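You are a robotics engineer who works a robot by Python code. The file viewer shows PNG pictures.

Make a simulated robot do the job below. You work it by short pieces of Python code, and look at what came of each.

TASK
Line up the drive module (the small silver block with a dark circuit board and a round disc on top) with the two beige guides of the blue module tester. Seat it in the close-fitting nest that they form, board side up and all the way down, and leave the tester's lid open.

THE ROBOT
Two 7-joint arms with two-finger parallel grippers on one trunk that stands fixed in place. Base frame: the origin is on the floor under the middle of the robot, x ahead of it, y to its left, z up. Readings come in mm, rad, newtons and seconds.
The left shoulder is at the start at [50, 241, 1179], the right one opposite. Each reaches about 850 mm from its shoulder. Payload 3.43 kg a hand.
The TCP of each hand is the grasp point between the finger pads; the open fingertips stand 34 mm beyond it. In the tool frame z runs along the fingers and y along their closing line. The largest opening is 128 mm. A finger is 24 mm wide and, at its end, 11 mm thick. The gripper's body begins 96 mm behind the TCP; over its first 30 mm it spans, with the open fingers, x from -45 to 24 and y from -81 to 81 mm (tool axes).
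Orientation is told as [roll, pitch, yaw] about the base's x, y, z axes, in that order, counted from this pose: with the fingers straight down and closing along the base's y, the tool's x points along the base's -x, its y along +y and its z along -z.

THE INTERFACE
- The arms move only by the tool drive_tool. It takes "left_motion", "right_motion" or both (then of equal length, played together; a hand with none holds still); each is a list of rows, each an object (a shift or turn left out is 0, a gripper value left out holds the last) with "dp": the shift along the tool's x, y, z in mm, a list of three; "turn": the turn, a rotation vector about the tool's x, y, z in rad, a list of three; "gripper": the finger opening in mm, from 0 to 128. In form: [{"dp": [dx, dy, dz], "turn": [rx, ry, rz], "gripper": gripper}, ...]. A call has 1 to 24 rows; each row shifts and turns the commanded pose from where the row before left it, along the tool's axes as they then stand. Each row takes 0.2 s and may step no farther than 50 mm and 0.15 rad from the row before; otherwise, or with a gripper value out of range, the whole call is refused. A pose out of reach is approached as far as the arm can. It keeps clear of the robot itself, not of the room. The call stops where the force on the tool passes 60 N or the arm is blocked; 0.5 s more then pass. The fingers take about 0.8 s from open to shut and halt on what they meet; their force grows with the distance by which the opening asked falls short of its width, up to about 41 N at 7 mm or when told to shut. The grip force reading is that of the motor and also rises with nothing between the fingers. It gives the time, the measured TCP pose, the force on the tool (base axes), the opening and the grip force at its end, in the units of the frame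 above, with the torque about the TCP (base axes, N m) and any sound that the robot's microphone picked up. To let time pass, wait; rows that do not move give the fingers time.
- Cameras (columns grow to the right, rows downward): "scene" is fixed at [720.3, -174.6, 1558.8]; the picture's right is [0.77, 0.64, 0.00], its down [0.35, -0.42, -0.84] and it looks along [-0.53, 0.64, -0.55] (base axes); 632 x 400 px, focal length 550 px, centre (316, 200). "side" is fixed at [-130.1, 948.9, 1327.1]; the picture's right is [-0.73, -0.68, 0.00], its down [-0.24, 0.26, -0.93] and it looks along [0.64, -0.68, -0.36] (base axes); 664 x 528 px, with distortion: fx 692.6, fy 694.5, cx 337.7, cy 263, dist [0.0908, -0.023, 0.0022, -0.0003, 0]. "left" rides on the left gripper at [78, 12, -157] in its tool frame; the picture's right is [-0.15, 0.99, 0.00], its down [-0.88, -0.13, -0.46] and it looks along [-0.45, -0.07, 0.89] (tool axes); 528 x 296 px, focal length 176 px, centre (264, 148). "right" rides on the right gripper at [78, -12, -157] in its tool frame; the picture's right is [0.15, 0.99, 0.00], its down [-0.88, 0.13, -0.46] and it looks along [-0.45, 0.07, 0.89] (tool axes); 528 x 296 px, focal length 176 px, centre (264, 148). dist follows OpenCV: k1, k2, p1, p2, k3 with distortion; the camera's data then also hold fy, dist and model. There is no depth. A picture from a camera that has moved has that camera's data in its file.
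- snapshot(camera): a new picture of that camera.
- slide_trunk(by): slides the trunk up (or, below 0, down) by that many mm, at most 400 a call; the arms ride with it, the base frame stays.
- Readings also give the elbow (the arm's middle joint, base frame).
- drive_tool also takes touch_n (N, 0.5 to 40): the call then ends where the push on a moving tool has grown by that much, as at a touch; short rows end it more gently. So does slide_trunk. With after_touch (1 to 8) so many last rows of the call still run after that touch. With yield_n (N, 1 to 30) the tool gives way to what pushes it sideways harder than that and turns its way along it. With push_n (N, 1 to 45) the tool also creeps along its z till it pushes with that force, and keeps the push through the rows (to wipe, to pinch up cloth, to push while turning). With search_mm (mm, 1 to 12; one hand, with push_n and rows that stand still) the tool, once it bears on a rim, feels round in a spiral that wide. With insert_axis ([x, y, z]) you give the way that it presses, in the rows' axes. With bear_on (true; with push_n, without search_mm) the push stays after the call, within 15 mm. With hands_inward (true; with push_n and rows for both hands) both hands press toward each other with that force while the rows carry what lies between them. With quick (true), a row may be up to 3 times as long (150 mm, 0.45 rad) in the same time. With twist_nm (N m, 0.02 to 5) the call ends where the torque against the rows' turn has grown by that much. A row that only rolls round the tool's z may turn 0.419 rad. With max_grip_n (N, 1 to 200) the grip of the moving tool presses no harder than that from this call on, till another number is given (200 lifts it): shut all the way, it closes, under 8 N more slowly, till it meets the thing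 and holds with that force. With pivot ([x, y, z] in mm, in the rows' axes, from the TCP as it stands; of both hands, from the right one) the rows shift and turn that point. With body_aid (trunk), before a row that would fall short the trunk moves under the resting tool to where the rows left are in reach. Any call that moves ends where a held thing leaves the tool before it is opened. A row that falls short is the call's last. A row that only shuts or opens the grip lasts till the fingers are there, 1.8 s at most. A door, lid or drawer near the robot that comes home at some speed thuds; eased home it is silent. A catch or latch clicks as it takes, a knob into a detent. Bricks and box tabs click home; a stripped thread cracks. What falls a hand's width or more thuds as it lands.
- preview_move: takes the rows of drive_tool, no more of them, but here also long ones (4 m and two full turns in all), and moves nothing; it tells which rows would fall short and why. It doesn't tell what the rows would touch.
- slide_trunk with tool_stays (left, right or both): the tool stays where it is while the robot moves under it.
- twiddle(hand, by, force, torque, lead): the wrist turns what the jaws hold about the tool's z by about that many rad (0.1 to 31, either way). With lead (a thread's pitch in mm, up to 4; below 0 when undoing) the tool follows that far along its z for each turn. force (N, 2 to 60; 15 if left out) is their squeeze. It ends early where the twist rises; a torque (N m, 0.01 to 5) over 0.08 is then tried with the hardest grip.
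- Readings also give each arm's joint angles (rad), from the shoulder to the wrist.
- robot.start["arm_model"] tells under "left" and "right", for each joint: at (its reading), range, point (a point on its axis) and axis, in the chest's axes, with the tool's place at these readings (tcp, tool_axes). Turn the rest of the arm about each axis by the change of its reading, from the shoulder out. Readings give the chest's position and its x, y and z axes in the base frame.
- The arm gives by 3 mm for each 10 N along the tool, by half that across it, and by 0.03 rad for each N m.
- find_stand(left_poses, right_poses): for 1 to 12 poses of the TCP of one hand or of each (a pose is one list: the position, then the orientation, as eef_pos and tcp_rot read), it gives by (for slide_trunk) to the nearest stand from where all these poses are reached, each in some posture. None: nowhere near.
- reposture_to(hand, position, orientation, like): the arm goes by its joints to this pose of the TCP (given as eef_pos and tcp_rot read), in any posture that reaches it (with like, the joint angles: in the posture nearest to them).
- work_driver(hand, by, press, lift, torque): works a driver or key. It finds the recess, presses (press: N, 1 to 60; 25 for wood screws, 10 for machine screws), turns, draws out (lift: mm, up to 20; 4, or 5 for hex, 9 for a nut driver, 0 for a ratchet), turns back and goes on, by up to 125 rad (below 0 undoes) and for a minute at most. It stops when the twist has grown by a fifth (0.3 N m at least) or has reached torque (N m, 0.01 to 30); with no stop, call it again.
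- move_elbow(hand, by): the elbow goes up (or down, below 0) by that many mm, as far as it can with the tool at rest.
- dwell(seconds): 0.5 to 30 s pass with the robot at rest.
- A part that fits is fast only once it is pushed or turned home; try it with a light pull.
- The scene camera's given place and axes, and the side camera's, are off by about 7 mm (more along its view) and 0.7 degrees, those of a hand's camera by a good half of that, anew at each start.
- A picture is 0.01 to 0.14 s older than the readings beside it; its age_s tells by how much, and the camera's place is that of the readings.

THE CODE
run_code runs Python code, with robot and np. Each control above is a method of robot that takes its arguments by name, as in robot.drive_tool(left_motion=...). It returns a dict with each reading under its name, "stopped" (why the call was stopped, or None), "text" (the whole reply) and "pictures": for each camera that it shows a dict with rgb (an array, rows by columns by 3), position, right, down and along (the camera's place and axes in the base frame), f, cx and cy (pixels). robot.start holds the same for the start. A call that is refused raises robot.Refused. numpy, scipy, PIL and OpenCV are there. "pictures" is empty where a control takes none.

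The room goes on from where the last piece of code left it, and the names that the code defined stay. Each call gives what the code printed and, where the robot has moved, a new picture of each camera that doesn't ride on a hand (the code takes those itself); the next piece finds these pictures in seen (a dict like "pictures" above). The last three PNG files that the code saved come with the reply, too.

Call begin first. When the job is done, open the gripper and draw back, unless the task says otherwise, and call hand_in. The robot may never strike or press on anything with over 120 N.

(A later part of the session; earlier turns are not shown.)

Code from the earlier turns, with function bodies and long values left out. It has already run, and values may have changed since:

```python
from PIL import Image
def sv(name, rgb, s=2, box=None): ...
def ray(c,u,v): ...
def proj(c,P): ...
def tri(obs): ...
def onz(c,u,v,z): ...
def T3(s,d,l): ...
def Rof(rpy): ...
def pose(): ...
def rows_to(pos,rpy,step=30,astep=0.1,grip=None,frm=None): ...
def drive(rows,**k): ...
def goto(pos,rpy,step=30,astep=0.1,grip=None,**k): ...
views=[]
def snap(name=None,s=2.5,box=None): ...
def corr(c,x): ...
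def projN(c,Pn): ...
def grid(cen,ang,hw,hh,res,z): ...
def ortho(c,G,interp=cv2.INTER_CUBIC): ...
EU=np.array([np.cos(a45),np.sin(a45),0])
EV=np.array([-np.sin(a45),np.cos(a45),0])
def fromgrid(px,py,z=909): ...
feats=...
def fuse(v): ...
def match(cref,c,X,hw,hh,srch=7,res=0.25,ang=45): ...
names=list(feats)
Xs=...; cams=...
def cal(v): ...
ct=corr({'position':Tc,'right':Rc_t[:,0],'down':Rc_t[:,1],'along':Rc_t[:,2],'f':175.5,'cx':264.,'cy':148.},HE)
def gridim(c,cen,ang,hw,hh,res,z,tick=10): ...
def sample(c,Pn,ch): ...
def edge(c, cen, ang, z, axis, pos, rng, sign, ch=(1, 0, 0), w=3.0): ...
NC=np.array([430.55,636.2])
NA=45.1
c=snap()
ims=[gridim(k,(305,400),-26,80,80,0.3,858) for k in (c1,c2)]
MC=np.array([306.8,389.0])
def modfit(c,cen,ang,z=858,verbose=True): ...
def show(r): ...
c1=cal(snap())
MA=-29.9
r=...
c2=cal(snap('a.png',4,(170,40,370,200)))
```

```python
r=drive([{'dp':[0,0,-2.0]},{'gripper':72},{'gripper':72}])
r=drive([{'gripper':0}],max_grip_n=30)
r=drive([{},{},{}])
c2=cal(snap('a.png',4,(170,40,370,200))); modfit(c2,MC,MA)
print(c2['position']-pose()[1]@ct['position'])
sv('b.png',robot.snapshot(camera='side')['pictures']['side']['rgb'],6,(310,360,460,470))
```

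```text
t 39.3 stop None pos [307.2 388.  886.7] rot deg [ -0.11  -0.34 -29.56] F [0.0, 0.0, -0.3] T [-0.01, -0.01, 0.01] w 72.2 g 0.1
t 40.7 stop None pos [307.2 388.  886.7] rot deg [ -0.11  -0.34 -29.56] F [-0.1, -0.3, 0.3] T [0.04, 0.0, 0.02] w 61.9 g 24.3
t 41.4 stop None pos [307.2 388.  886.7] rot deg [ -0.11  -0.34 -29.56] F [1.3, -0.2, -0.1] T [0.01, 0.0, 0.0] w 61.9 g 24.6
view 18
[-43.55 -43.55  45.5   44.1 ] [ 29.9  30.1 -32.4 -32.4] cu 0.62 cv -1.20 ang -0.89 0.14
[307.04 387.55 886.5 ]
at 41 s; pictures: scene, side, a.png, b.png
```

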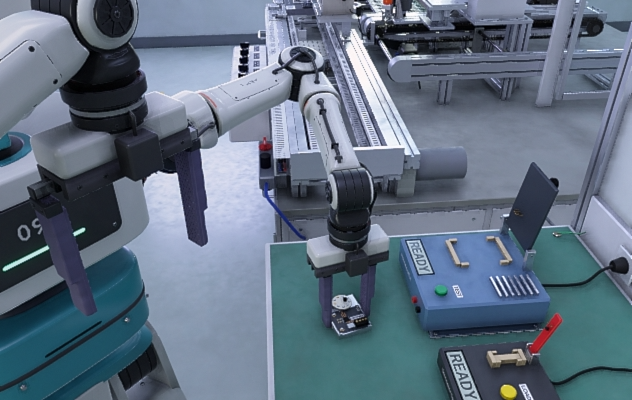

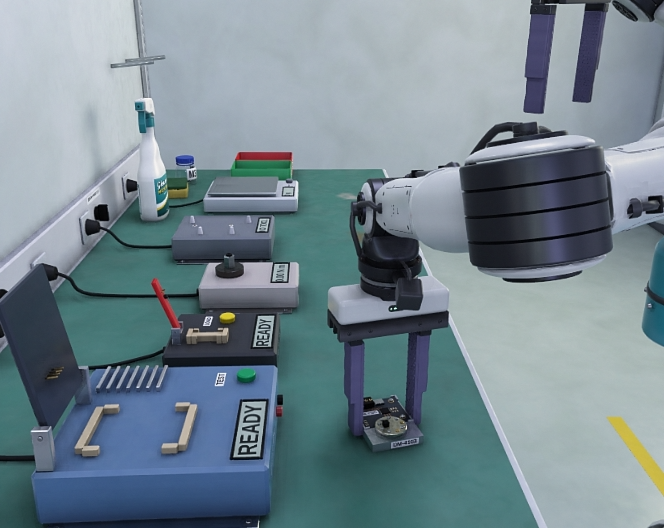

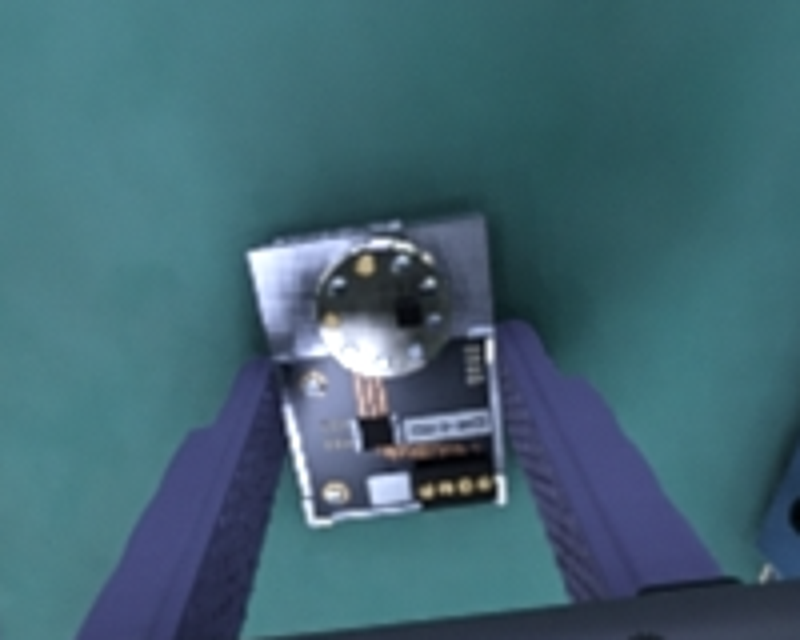

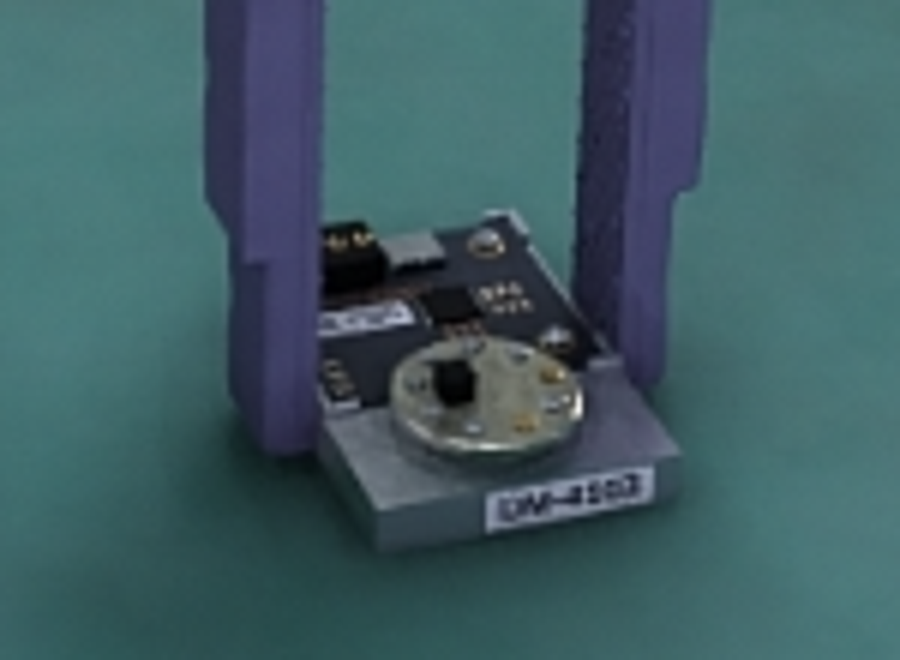

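```python
gview=views[18]
r=drive([{'dp':[0,0,-4]},{'dp':[0,0,-8]},{'dp':[0,0,-15]},{'dp':[0,0,-20]},{'dp':[0,0,-20]},{'dp':[0,0,-20]},{'dp':[0,0,-15]},{'dp':[0,0,-8]},{},{},{}])
c=snap('a.png',4,(170,40,370,200))
sv('b.png',robot.snapshot(camera='side')['pictures']['side']['rgb'],6,(310,270,480,400))
```

```text
t 43.7 stop None pos [308.1 387.4 995.8] rot deg [ -0.11  -0.34 -29.56] F [-0.2, -0.3, -1.1] T [-0.02, 0.0, 0.01] w 61.9 g 24.6
view 19
at 44 s; pictures: scene, side, a.png, b.png
```

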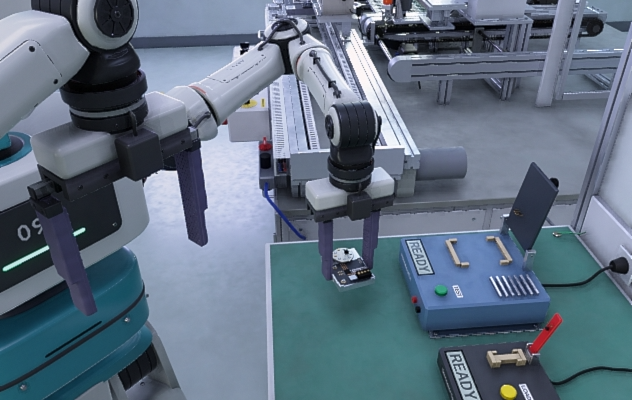

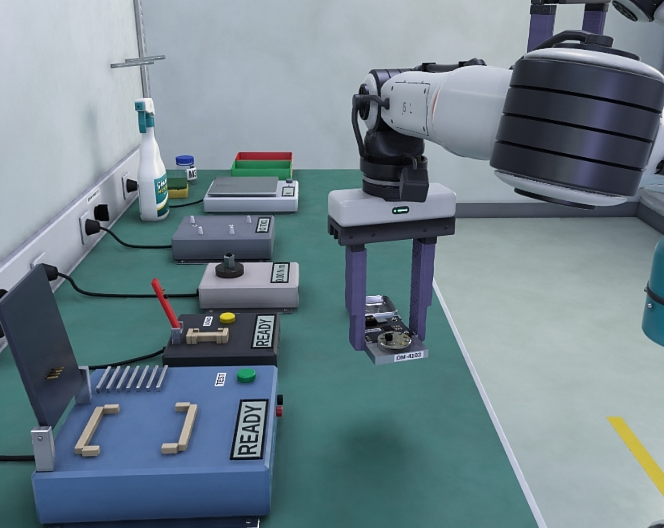

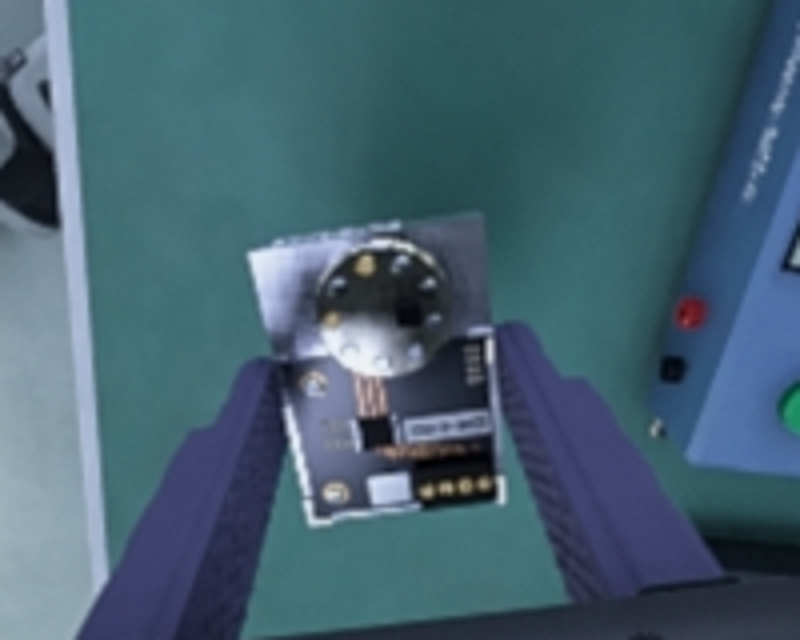

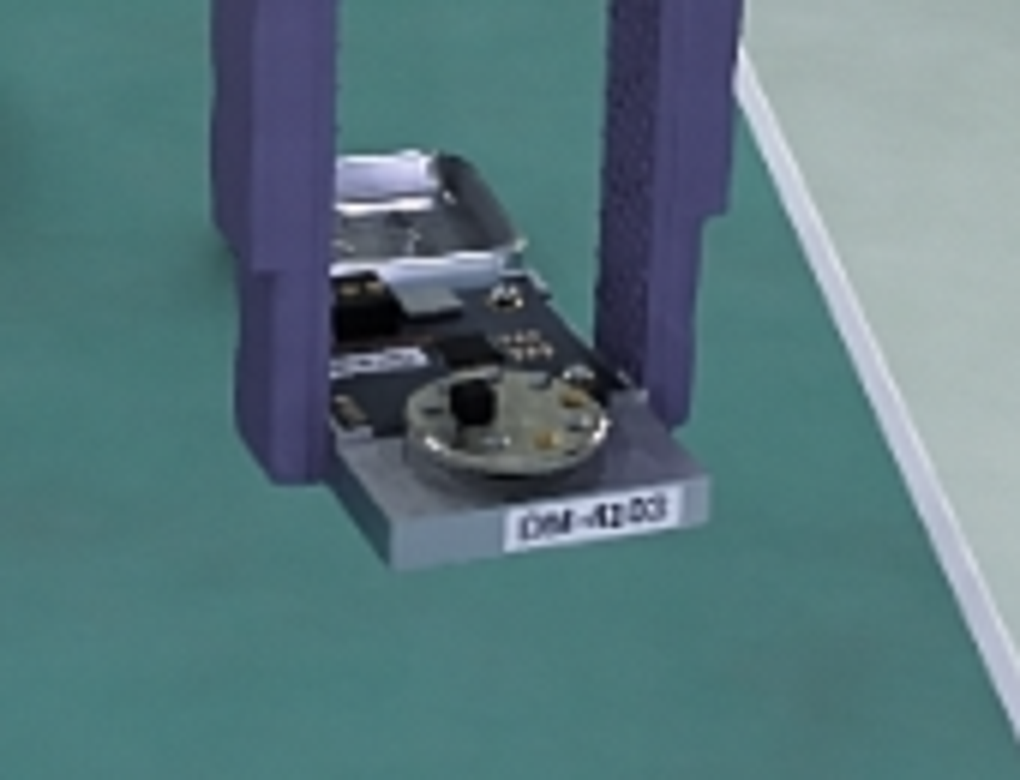

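```python
r=goto([385,590,996],NA,step=18,astep=0.09)
c=cal(snap('a.png',2.5))
def locate(c):
    out=[]
    for k in names:
        s,X=match(cams[4],c,Xs[k],feats[k][1],feats[k][2]); d=X-Xs[k]
        out.append((k,round(s,2),round(d@EU,2),round(d@EV,2)))
    print(out)
locate(c)
```

```text
t 47.2 stop None pos [384.9 590.7 996.5] rot deg [ 0.   -0.29 44.92] F [0.1, 0.2, -1.0] T [0.03, -0.01, 0.02] w 61.9 g 24.6
view 20
[('R1', 0.94, np.float64(-0.75), np.float64(-0.5)), ('R2', 0.86, np.float64(-0.75), np.float64(-0.5)), ('R3', 0.77, np.float64(-0.75), np.float64(-0.5)), ('TEST', 0.98, np.float64(-0.5), np.float64(-0.75)), ('btn', 0.98, np.float64(-0.75), np.float64(-0.5))]
at 47 s; pictures: scene, side, a.png
```

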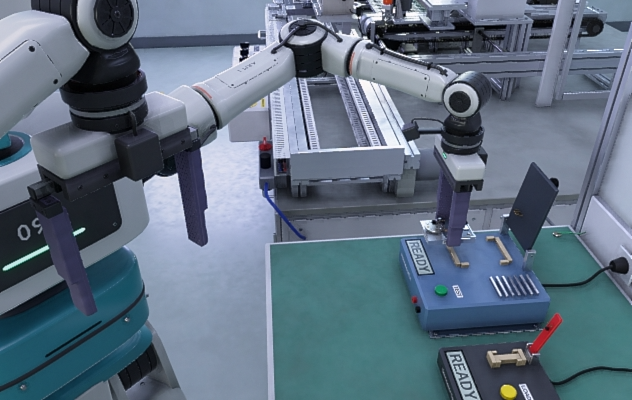

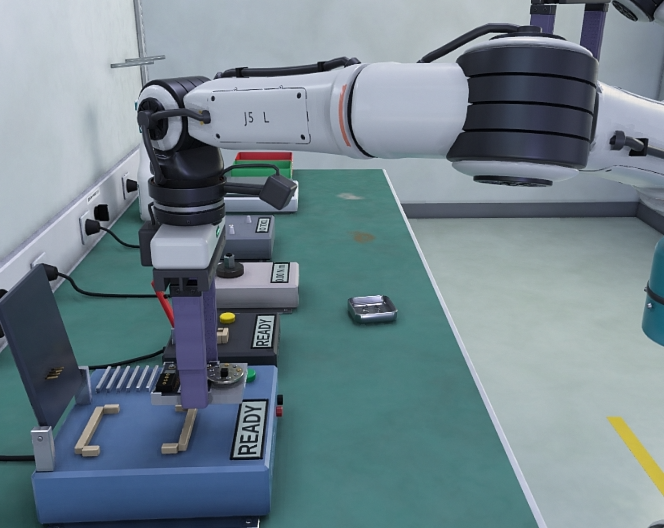

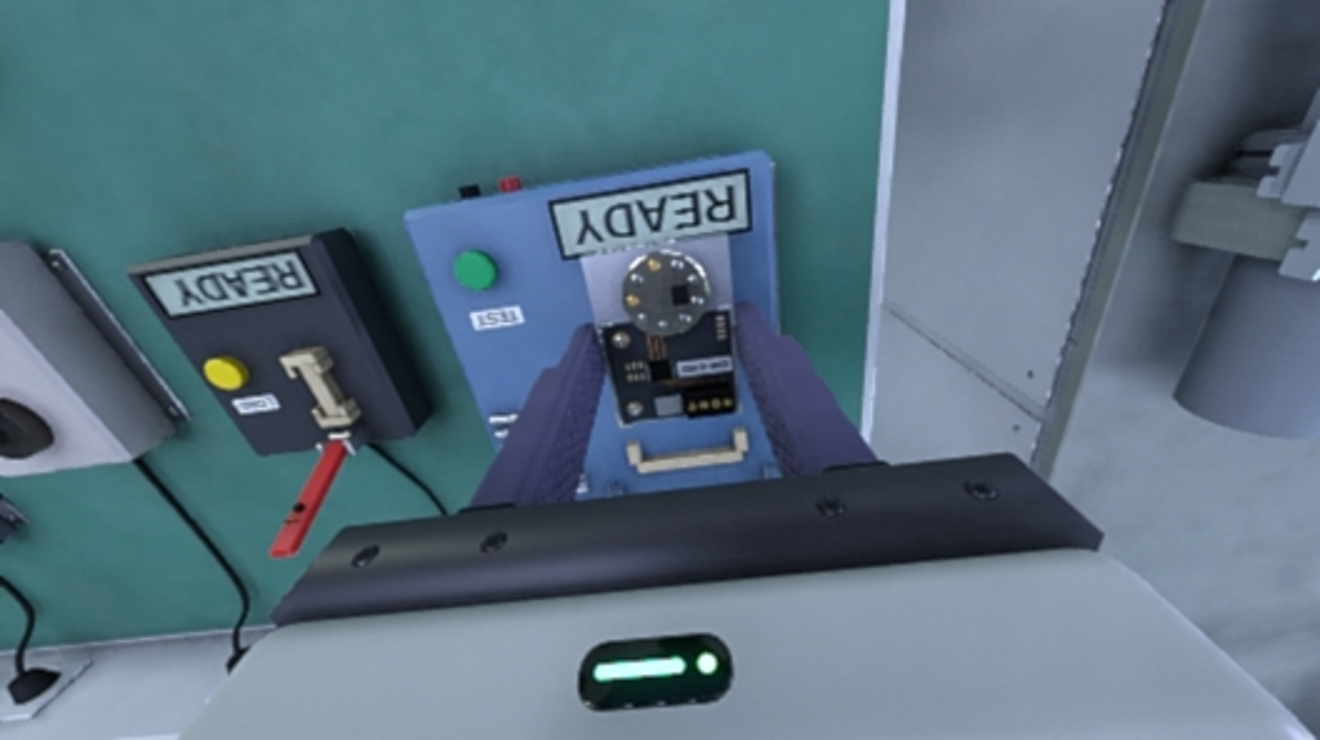

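```python
r=goto([NC[0]+0.4,NC[1]+0.4,985],NA,step=15)
r=goto([NC[0]+0.4,NC[1]+0.4,961],NA,step=8,touch_n=4)
def camR(c): return np.array([c['right'],c['down'],c['along']]).T
cg=cal(gview); a=np.radians(MA); eu=np.array([np.cos(a),np.sin(a),0]); ev=np.array([-np.sin(a),np.cos(a),0])
Mc=camR(cg).T@(np.array([*MC,858])+0.3*eu-1.2*ev-cg['position']); Mu=camR(cg).T@eu; Mv=camR(cg).T@ev
def check(tag='a'):
    c=cal(snap()); locate(c)
    X=c['position']+camR(c)@Mc; u=camR(c)@Mu; v=camR(c)@Mv
    d=X-np.array([*NC,915]); print('module rel nest u,v,z',round(d@EU,2),round(d@EV,2),round(d[2],2),'ang',np.degrees(np.arctan2(u[1],u[0])).round(2),'tilt',np.degrees([u[2],v[2]]).round(2))
    E=lambda ax,pos,rng,sg: edge(c,NC,NA,915,ax,pos,rng,sg)
    print('guide ends',np.array([E(0,-53,(5,30),1),E(0,-53,(-30,-5),1),E(0,53,(5,30),-1),E(0,53,(-30,-5),-1)]),'arms',np.array([E(1,40.3,(-43,-32),-1),E(1,40.3,(32,43),-1),E(1,-40.3,(-43,-32),1),E(1,-40.3,(32,43),1)]))
    modfit(c,X[:2],NA,X[2])
    sv('a.png',c['rgb'],6,(200,60,340,190))
    Image.fromarray(np.hstack([gridim(c,NC,NA,65,55,0.2,z) for z in (915,X[2])])).save('b.png')
    sv('c.png',robot.snapshot(camera='side')['pictures']['side']['rgb'],7,(60,370,220,475))
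    return c
c=check()
```

```text
t 48.7 stop None pos [429.2 636.4 983.5] rot deg [ 0.11 -0.17 44.92] F [0.3, -0.5, -1.1] T [0.01, -0.03, -0.01] w 61.9 g 25.5
t 49.9 stop None pos [431.9 636.9 961.6] rot deg [ 0.23  0.57 45.44] F [-1.0, 0.3, -0.8] T [-0.03, 0.0, -0.01] w 61.9 g 24.5
view 21
[('R1', 0.87, np.float64(0.0), np.float64(-0.5)), ('R2', 0.92, np.float64(0.0), np.float64(-0.5)), ('R3', 0.85, np.float64(0.0), np.float64(-0.5)), ('TEST', 0.97, np.float64(0.0), np.float64(-0.5)), ('btn', 0.93, np.float64(0.0), np.float64(-0.5))]
module rel nest u,v,z 0.72 0.06 18.58 ang 45.11 tilt [-0.8   0.28]
guide ends [-53.25 -53.1   50.6   50.5 ] arms [ 39.7  39.  -40.4 -40.1]
[-45.85 -45.8   45.35  43.  ] [ 31.15  31.15 -31.05 -34.45] cu -0.83 cv -0.80 ang -1.46 -2.32
at 50 s; pictures: scene, side, a.png, b.png, c.png
```

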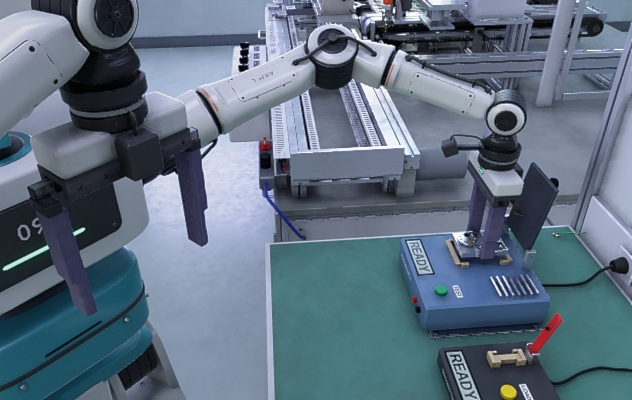

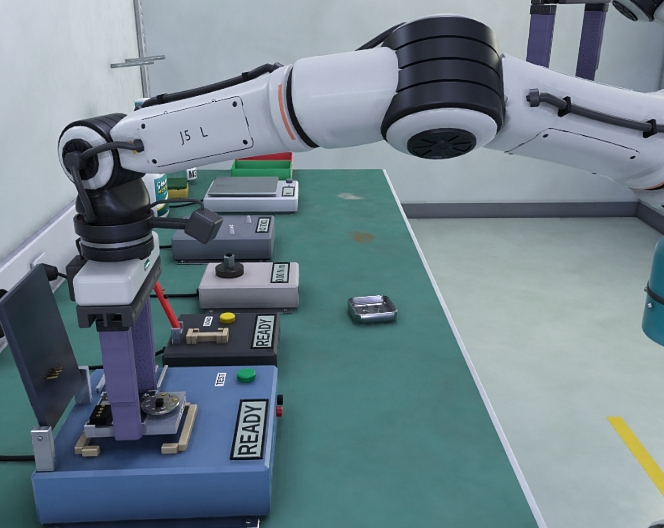

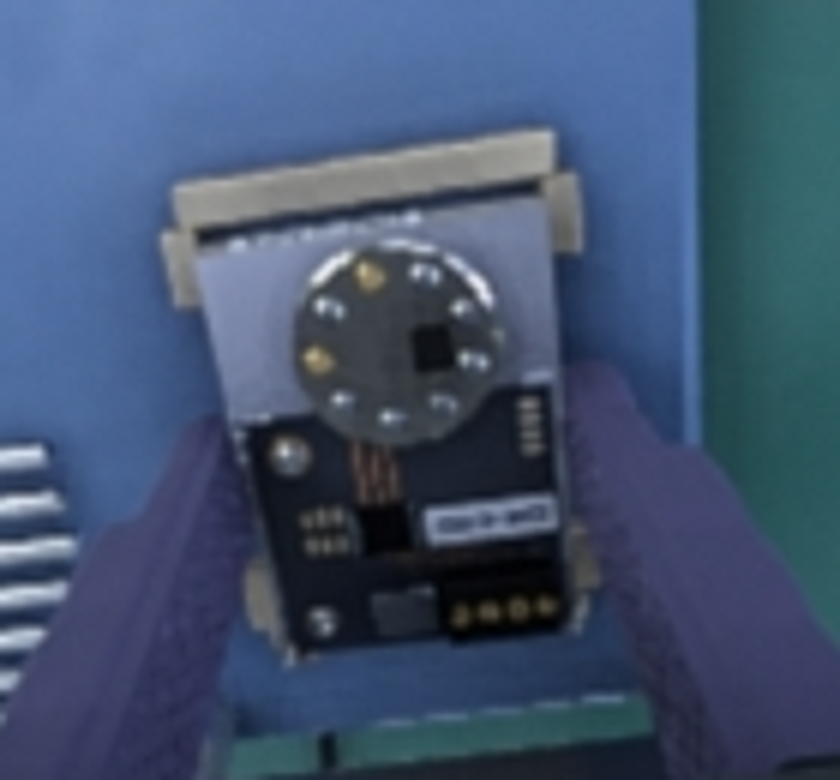

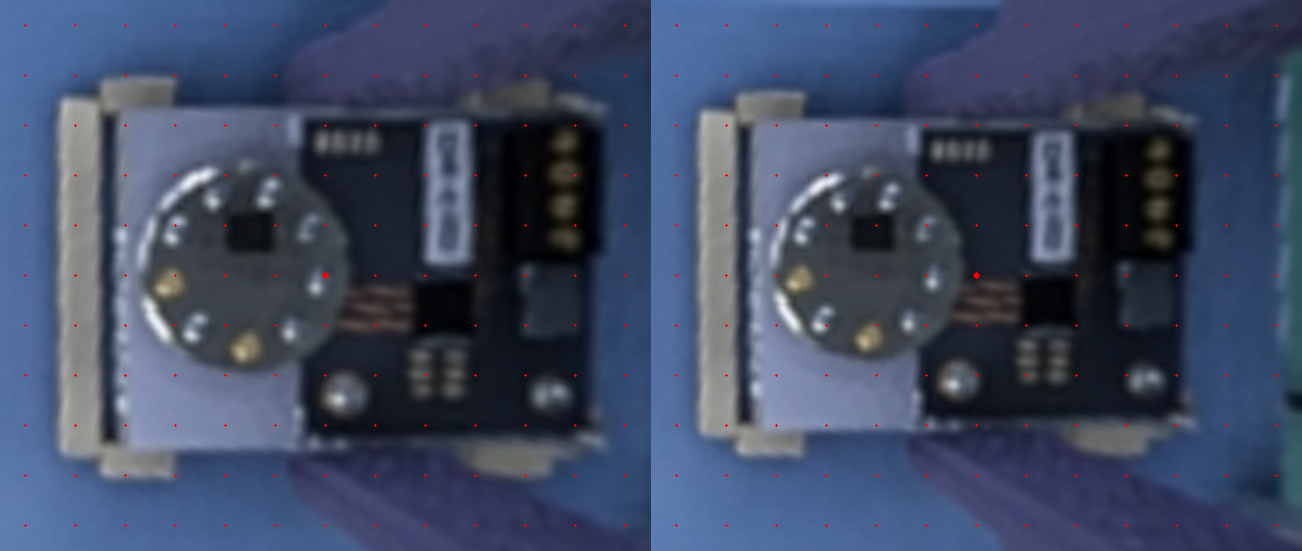

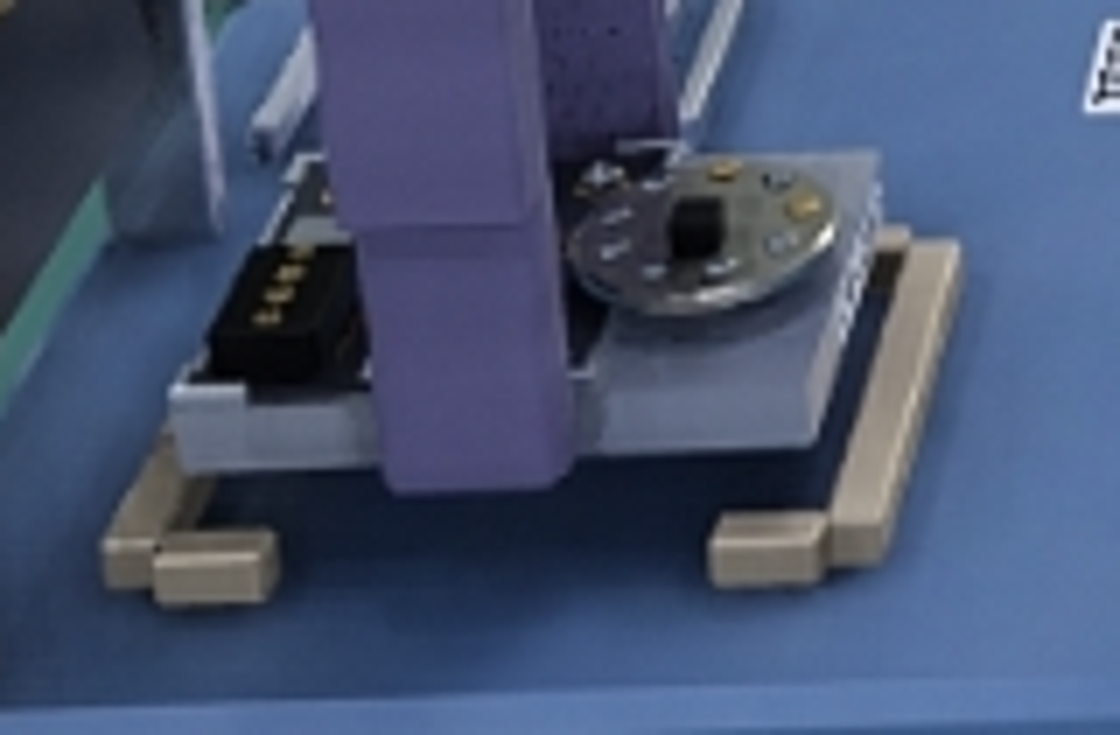

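```python
def nudge(du=0,dv=0,dz=0,roll=0,pitch=0,yaw=0,n=1,**k):
    # nest axes: u toward the hinge, v left, z up; degrees about u, v, z
    _,R=pose(); dp=R.T@(du*EU+dv*EV+np.array([0,0,dz])); rv=R.T@(np.radians(roll)*EU+np.radians(pitch)*EV+np.array([0,0,np.radians(yaw)]))
    return drive([{'dp':(dp/n).tolist(),'turn':(rv/n).tolist()}]*n,**k)
r=nudge(du=-0.5,dv=-0.4,roll=-0.28,pitch=-0.75,yaw=-0.3,pivot=[0,0,30])
r=nudge(dz=-4,n=4,touch_n=3)
c=check()
```

```text
t 50.6 stop None pos [432.  636.3 961.1] rot deg [-0.46 -0.57 44.86] F [-0.3, 0.3, -0.8] T [-0.01, 0.01, 0.02] w 61.9 g 24.5
t 51.6 stop None pos [430.7 636.3 956.9] rot deg [-0.46 -0.57 44.86] F [0.6, 0.0, -1.6] T [-0.02, 0.01, 0.0] w 61.9 g 24.5
view 22
[('R1', 0.8, np.float64(1.0), np.float64(-0.5)), ('R2', 0.92, np.float64(0.75), np.float64(0.0)), ('R3', 0.8, np.float64(1.0), np.float64(-0.25)), ('TEST', 0.97, np.float64(0.75), np.float64(0.0)), ('btn', 0.94, np.float64(0.75), np.float64(0.0))]
module rel nest u,v,z 0.8 -0.82 14.1 ang 44.56 tilt [ 0.28 -0.3 ]
guide ends [-52.4  -52.35  50.4   54.  ] arms [ 39.6   37.9  -40.2  -40.25]
[-45.75 -45.95  45.95  43.45] [ 31.2   31.   -30.7  -30.95] cu -0.58 cv 0.14 ang -1.72 -0.31
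at 52 s; pictures: scene, side, a.png, b.png, c.png
```

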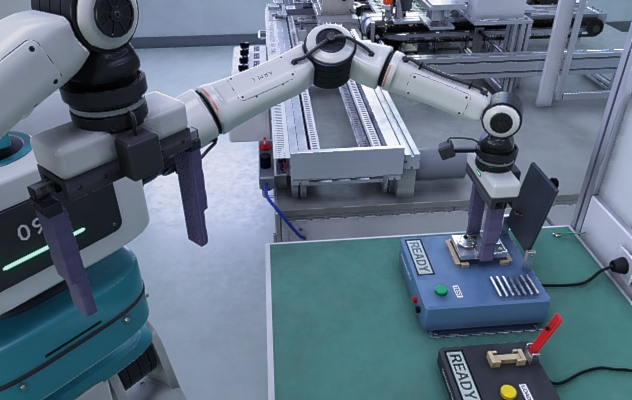

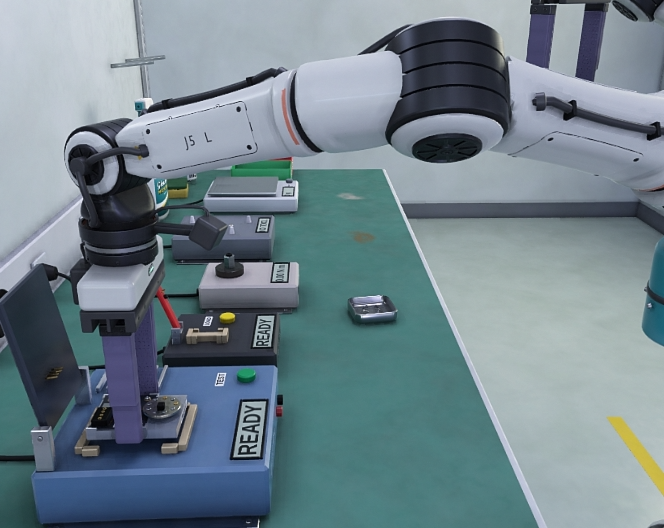

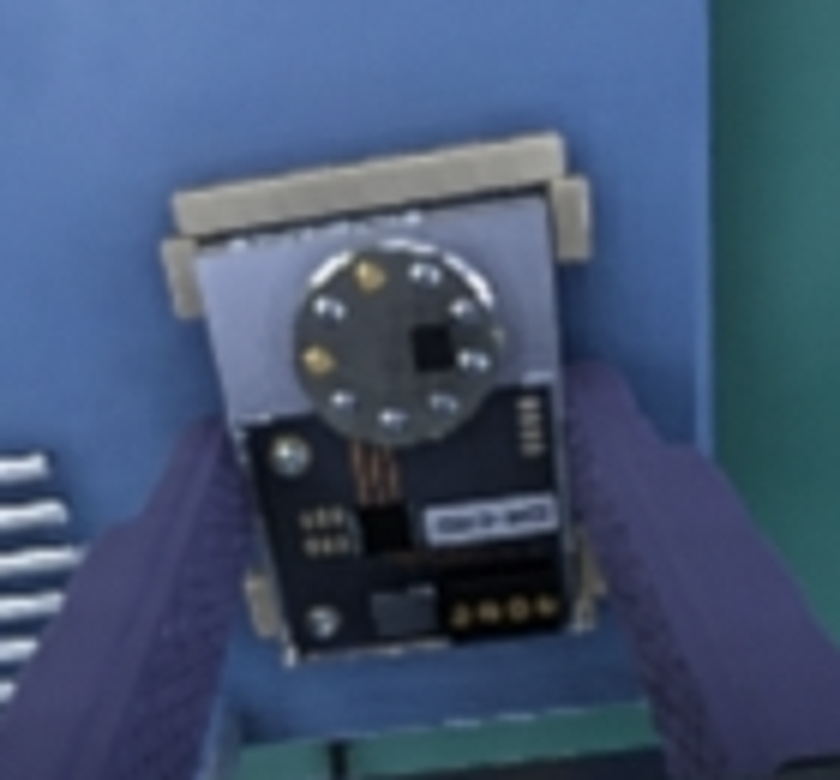

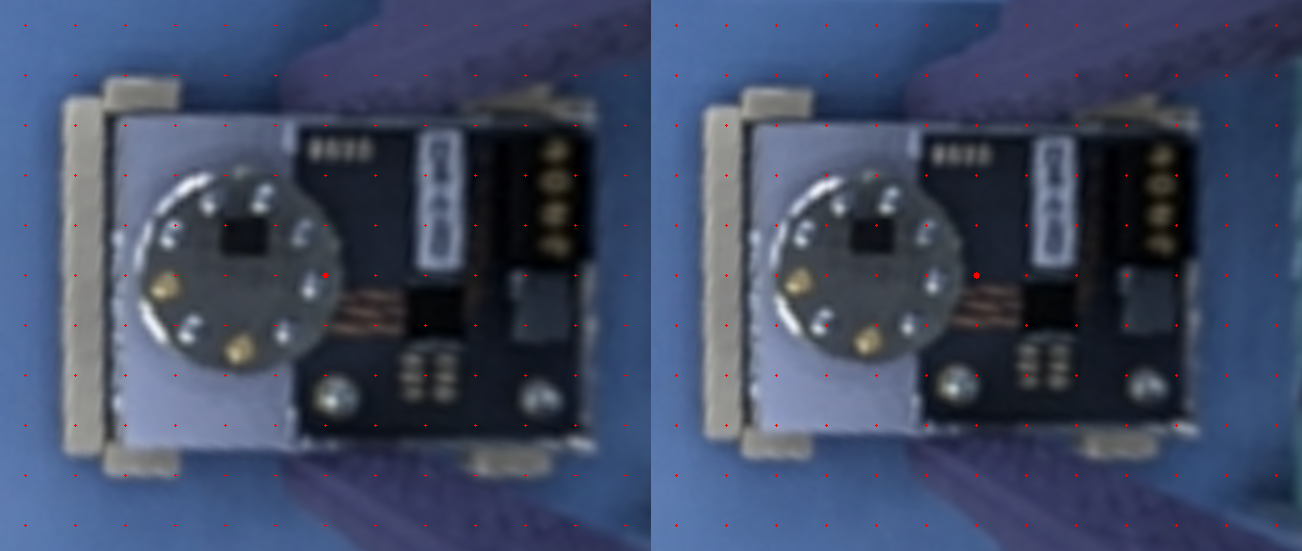

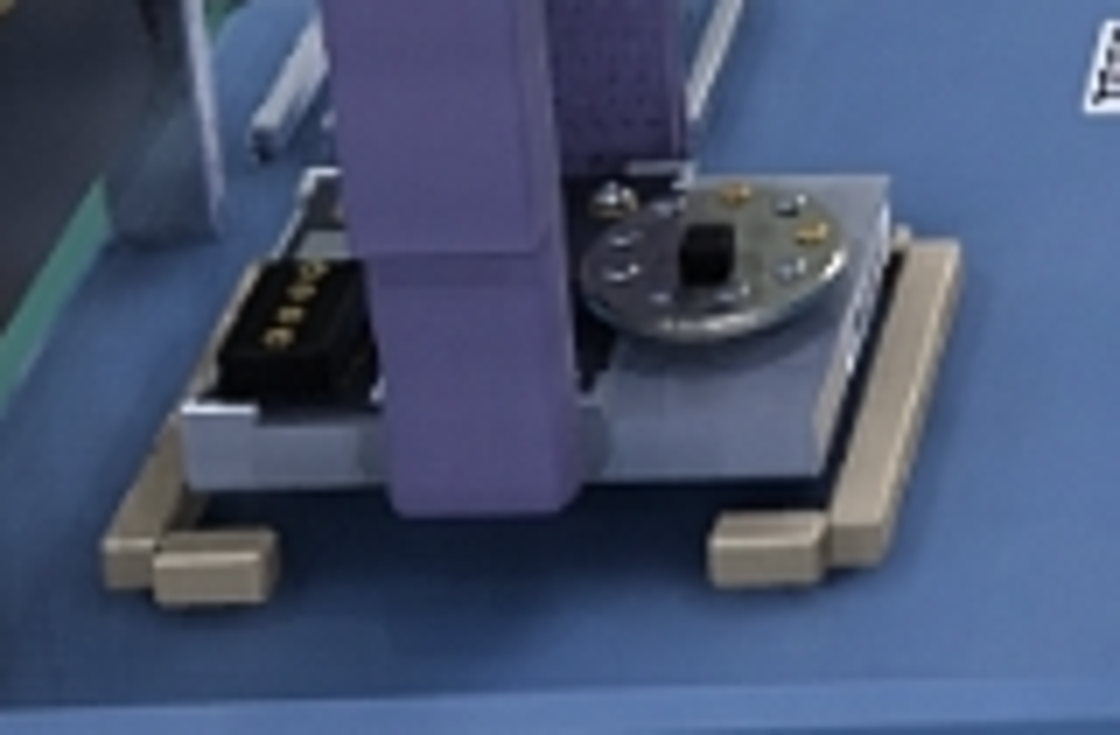

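```python
r=nudge(dv=0.55,yaw=0.25,roll=0.2,pitch=0.2,pivot=[0,0,30])
r=nudge(dz=-16,n=20,touch_n=4)
r=drive([{},{},{}])
c=check()
```

```text
t 52.3 stop None pos [432.2 636.9 959. ] rot deg [-0.17 -0.29 45.38] F [-0.1, -0.1, -1.4] T [0.03, -0.01, 0.01] w 61.9 g 24.4
t 56.5 stop stopped in row 18 (left hand): the force on the tool changed by as much as was asked; the commanded pose now lies on the row's line, as far along as the tool got pos [431.6 635.3 946.3] rot deg [-0.17 -0.23 45.38] F [0.7, -0.8, 0.8] T [0.01, -0.03, -0.01] w 61.9 g 24.8
t 57.1 stop None pos [431.6 635.3 946.3] rot deg [-0.17 -0.23 45.38] F [-0.5, 0.0, 0.2] T [-0.05, 0.01, 0.02] w 61.9 g 23.8
view 23
[('R1', 0.66, np.float64(-0.5), np.float64(-0.75)), ('R2', 0.92, np.float64(-0.75), np.float64(-0.75)), ('R3', 0.75, np.float64(-0.75), np.float64(-0.5)), ('TEST', 0.96, np.float64(-0.5), np.float64(-0.75)), ('btn', 0.93, np.float64(-0.75), np.float64(-1.0))]
module rel nest u,v,z -0.34 -0.86 3.34 ang 45.01 tilt [-0.03 -0.05]
guide ends [-53.7 -53.6  52.4  52.4] arms [ 39.45  37.9  -40.55 -40.55]
[-44.  -43.9  46.1  47. ] [ 31.05  31.1  -30.85 -30.8 ] cu 1.30 cv 0.12 ang 0.64 0.07
at 57 s; pictures: scene, side, a.png, b.png, c.png
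```

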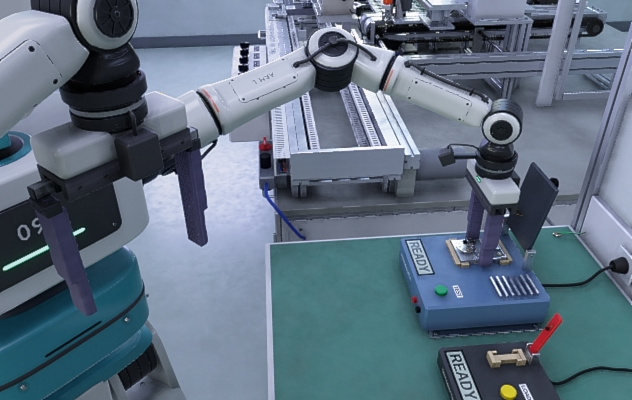

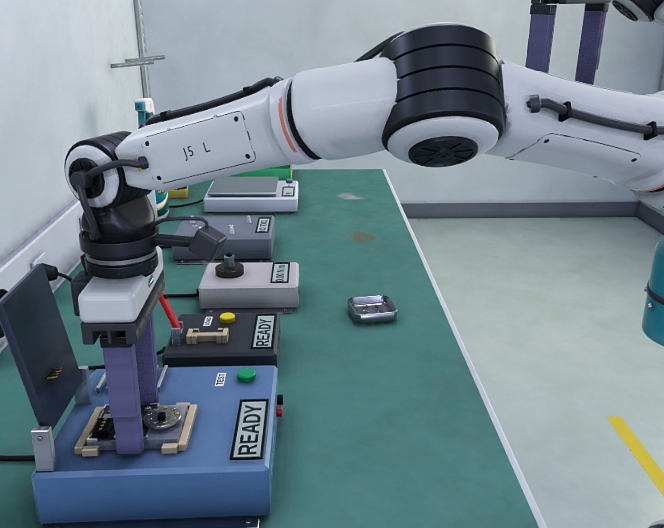

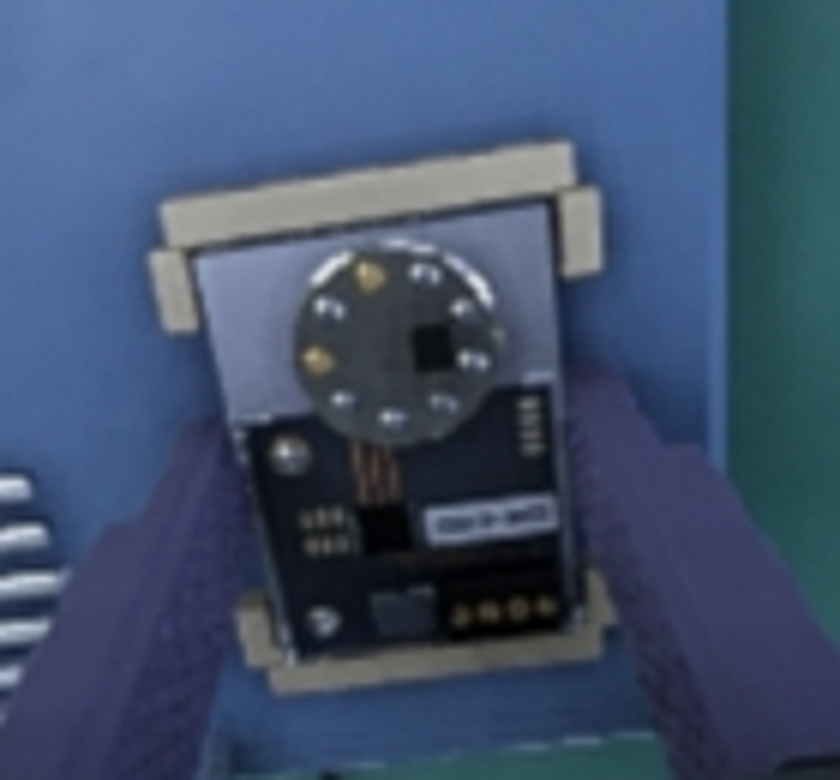

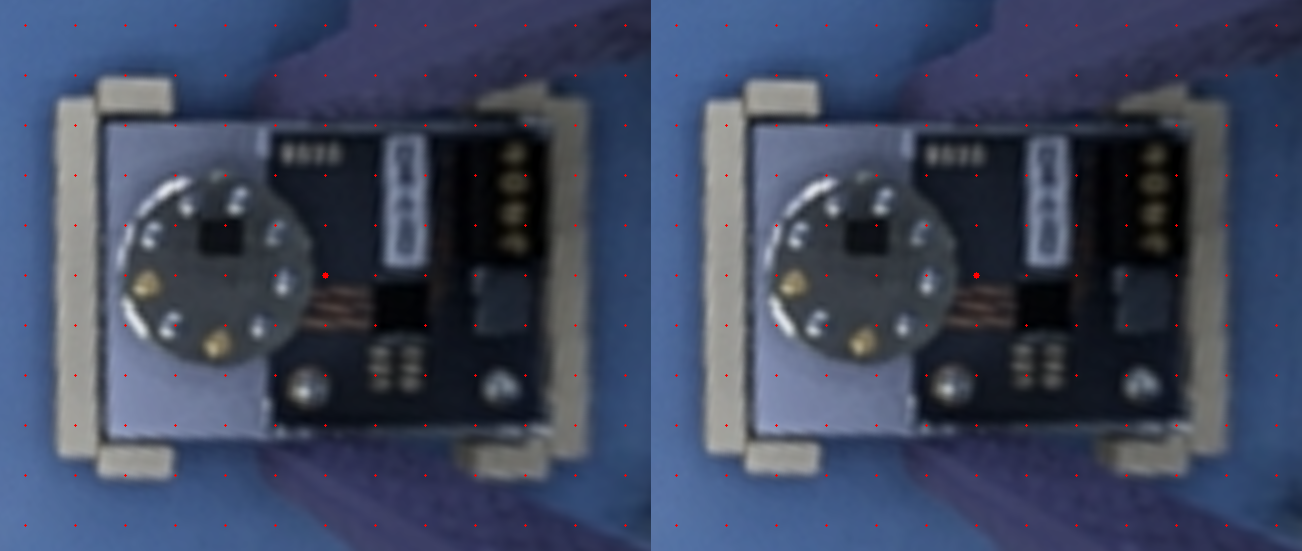

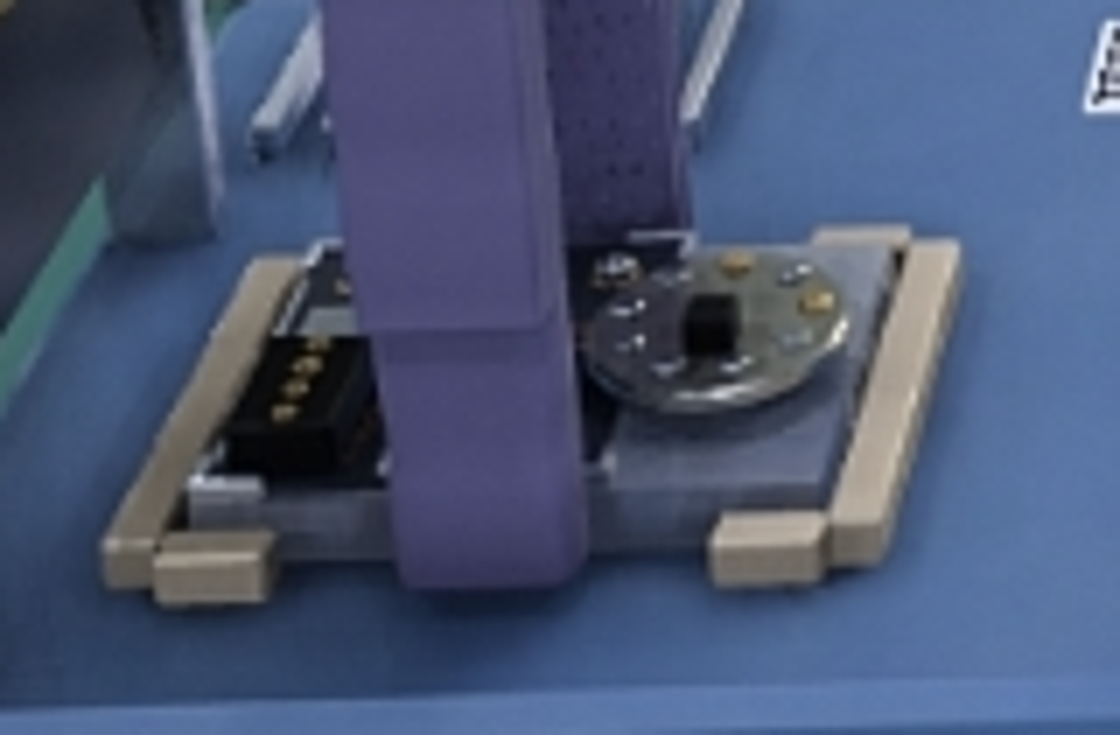

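```python
r=drive([{}]*6,push_n=8)
print(r['text'].splitlines()[-1])
```

```text
t 58.5 stop None pos [431.6 635.3 946.3] rot deg [-0.17 -0.23 45.38] F [-1.1, 1.0, 8.7] T [-0.06, 0.1, 0.0] w 61.9 g 24.3
chest axes: [[1.0, 0.0, 0.0006], [0.0, 1.0, 0.0007], [-0.0006, -0.0007, 1.0]]
at 59 s; pictures: scene, side
```

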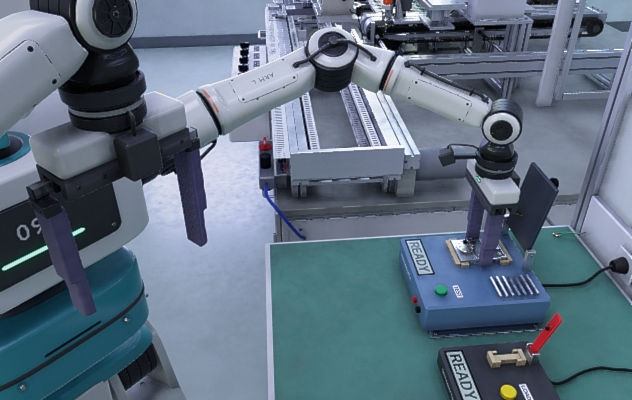

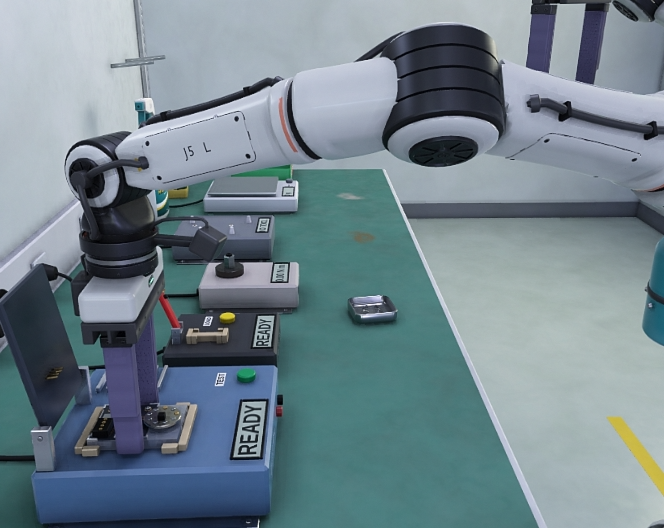

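```python
r=drive([{'dp':[0,0,-1.8]},{},{}])
r=drive([{'gripper':78}])
r=drive([{},{}])
if r['left_grip_width']>74:
    r=drive([{'dp':[0,0,-5]},{'dp':[0,0,-10]},{'dp':[0,0,-15]},{'dp':[0,0,-15]},{}])
    c=cal(snap('a.png',6,(200,60,340,190)))
    sv('c.png',robot.snapshot(camera='side')['pictures']['side']['rgb'],7,(60,370,220,475))
```

```text
t 59.2 stop None pos [431.7 635.3 946.3] rot deg [-0.17 -0.23 45.26] F [-0.2, 0.4, 3.5] T [-0.03, 0.03, -0.01] w 61.9 g 24.6
t 60.4 stop None pos [431.6 635.3 946.4] rot deg [-0.17 -0.23 45.38] F [-0.6, 0.1, -0.1] T [0.02, 0.03, 0.01] w 77.7 g 0.1
t 60.9 stop None pos [431.6 635.4 946.4] rot deg [-0.17 -0.23 45.38] F [-0.1, -0.7, 0.6] T [-0.03, 0.03, -0.02] w 77.7 g 0.0
t 62.2 stop None pos [431.6 636.4 990.6] rot deg [-0.17 -0.29 45.26] F [-0.5, -0.2, 0.5] T [-0.02, 0.0, -0.02] w 77.7 g 0.1
view 24
at 62 s; pictures: scene, side, a.png, c.png
```

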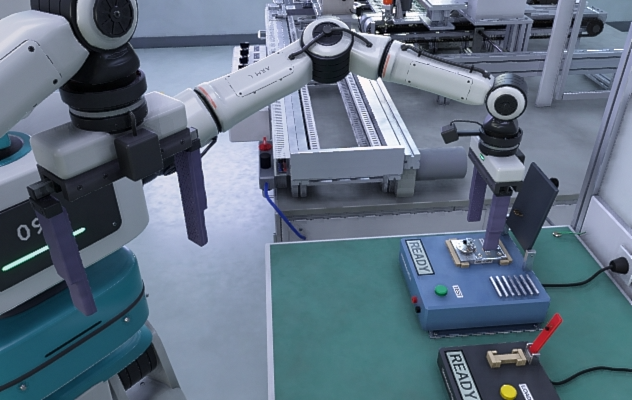

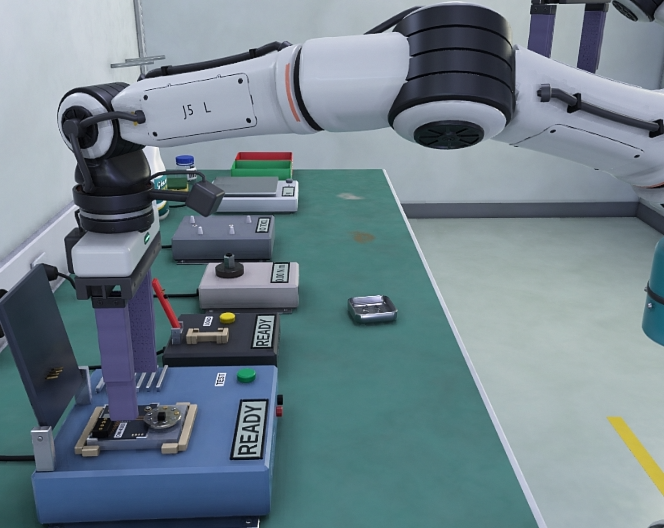

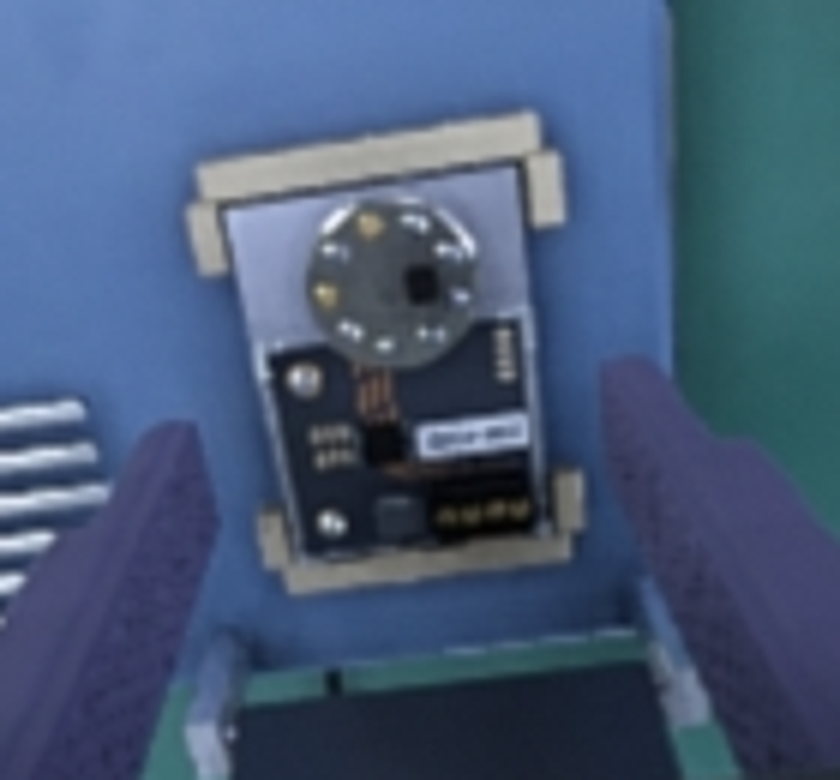

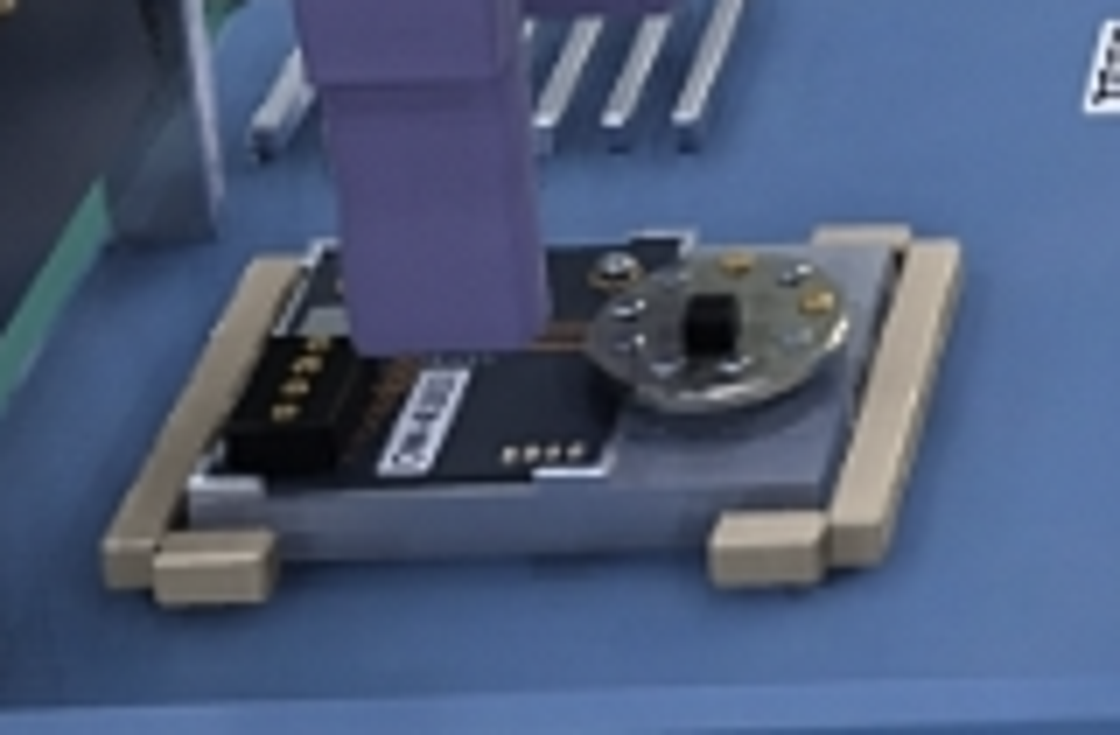

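```python
r=goto([385,590,1050],NA,step=20)
r=goto([340,510,1150],20,step=25,grip=128)
robot.dwell(seconds=2)
c=cal(snap('a.png',2))
sv('b.png',robot.snapshot(camera='scene')['pictures']['scene']['rgb'],5,(385,150,585,345))
sv('c.png',robot.snapshot(camera='side')['pictures']['side']['rgb'],7,(60,370,220,475))
```

```text
t 63.6 stop None pos [ 384.4  591.6 1049.8] rot deg [-0.06 -0.11 45.32] F [-0.4, 0.0, -0.6] T [-0.01, -0.02, -0.01] w 77.7 g 0.0
t 65.3 stop None pos [ 340.5  509.3 1147.6] rot deg [ 0.23  0.29 19.82] F [-0.2, 0.2, 0.5] T [-0.04, -0.01, -0.02] w 127.9 g 0.0
view 25
at 67 s; pictures: scene, side, a.png, b.png, c.png
```

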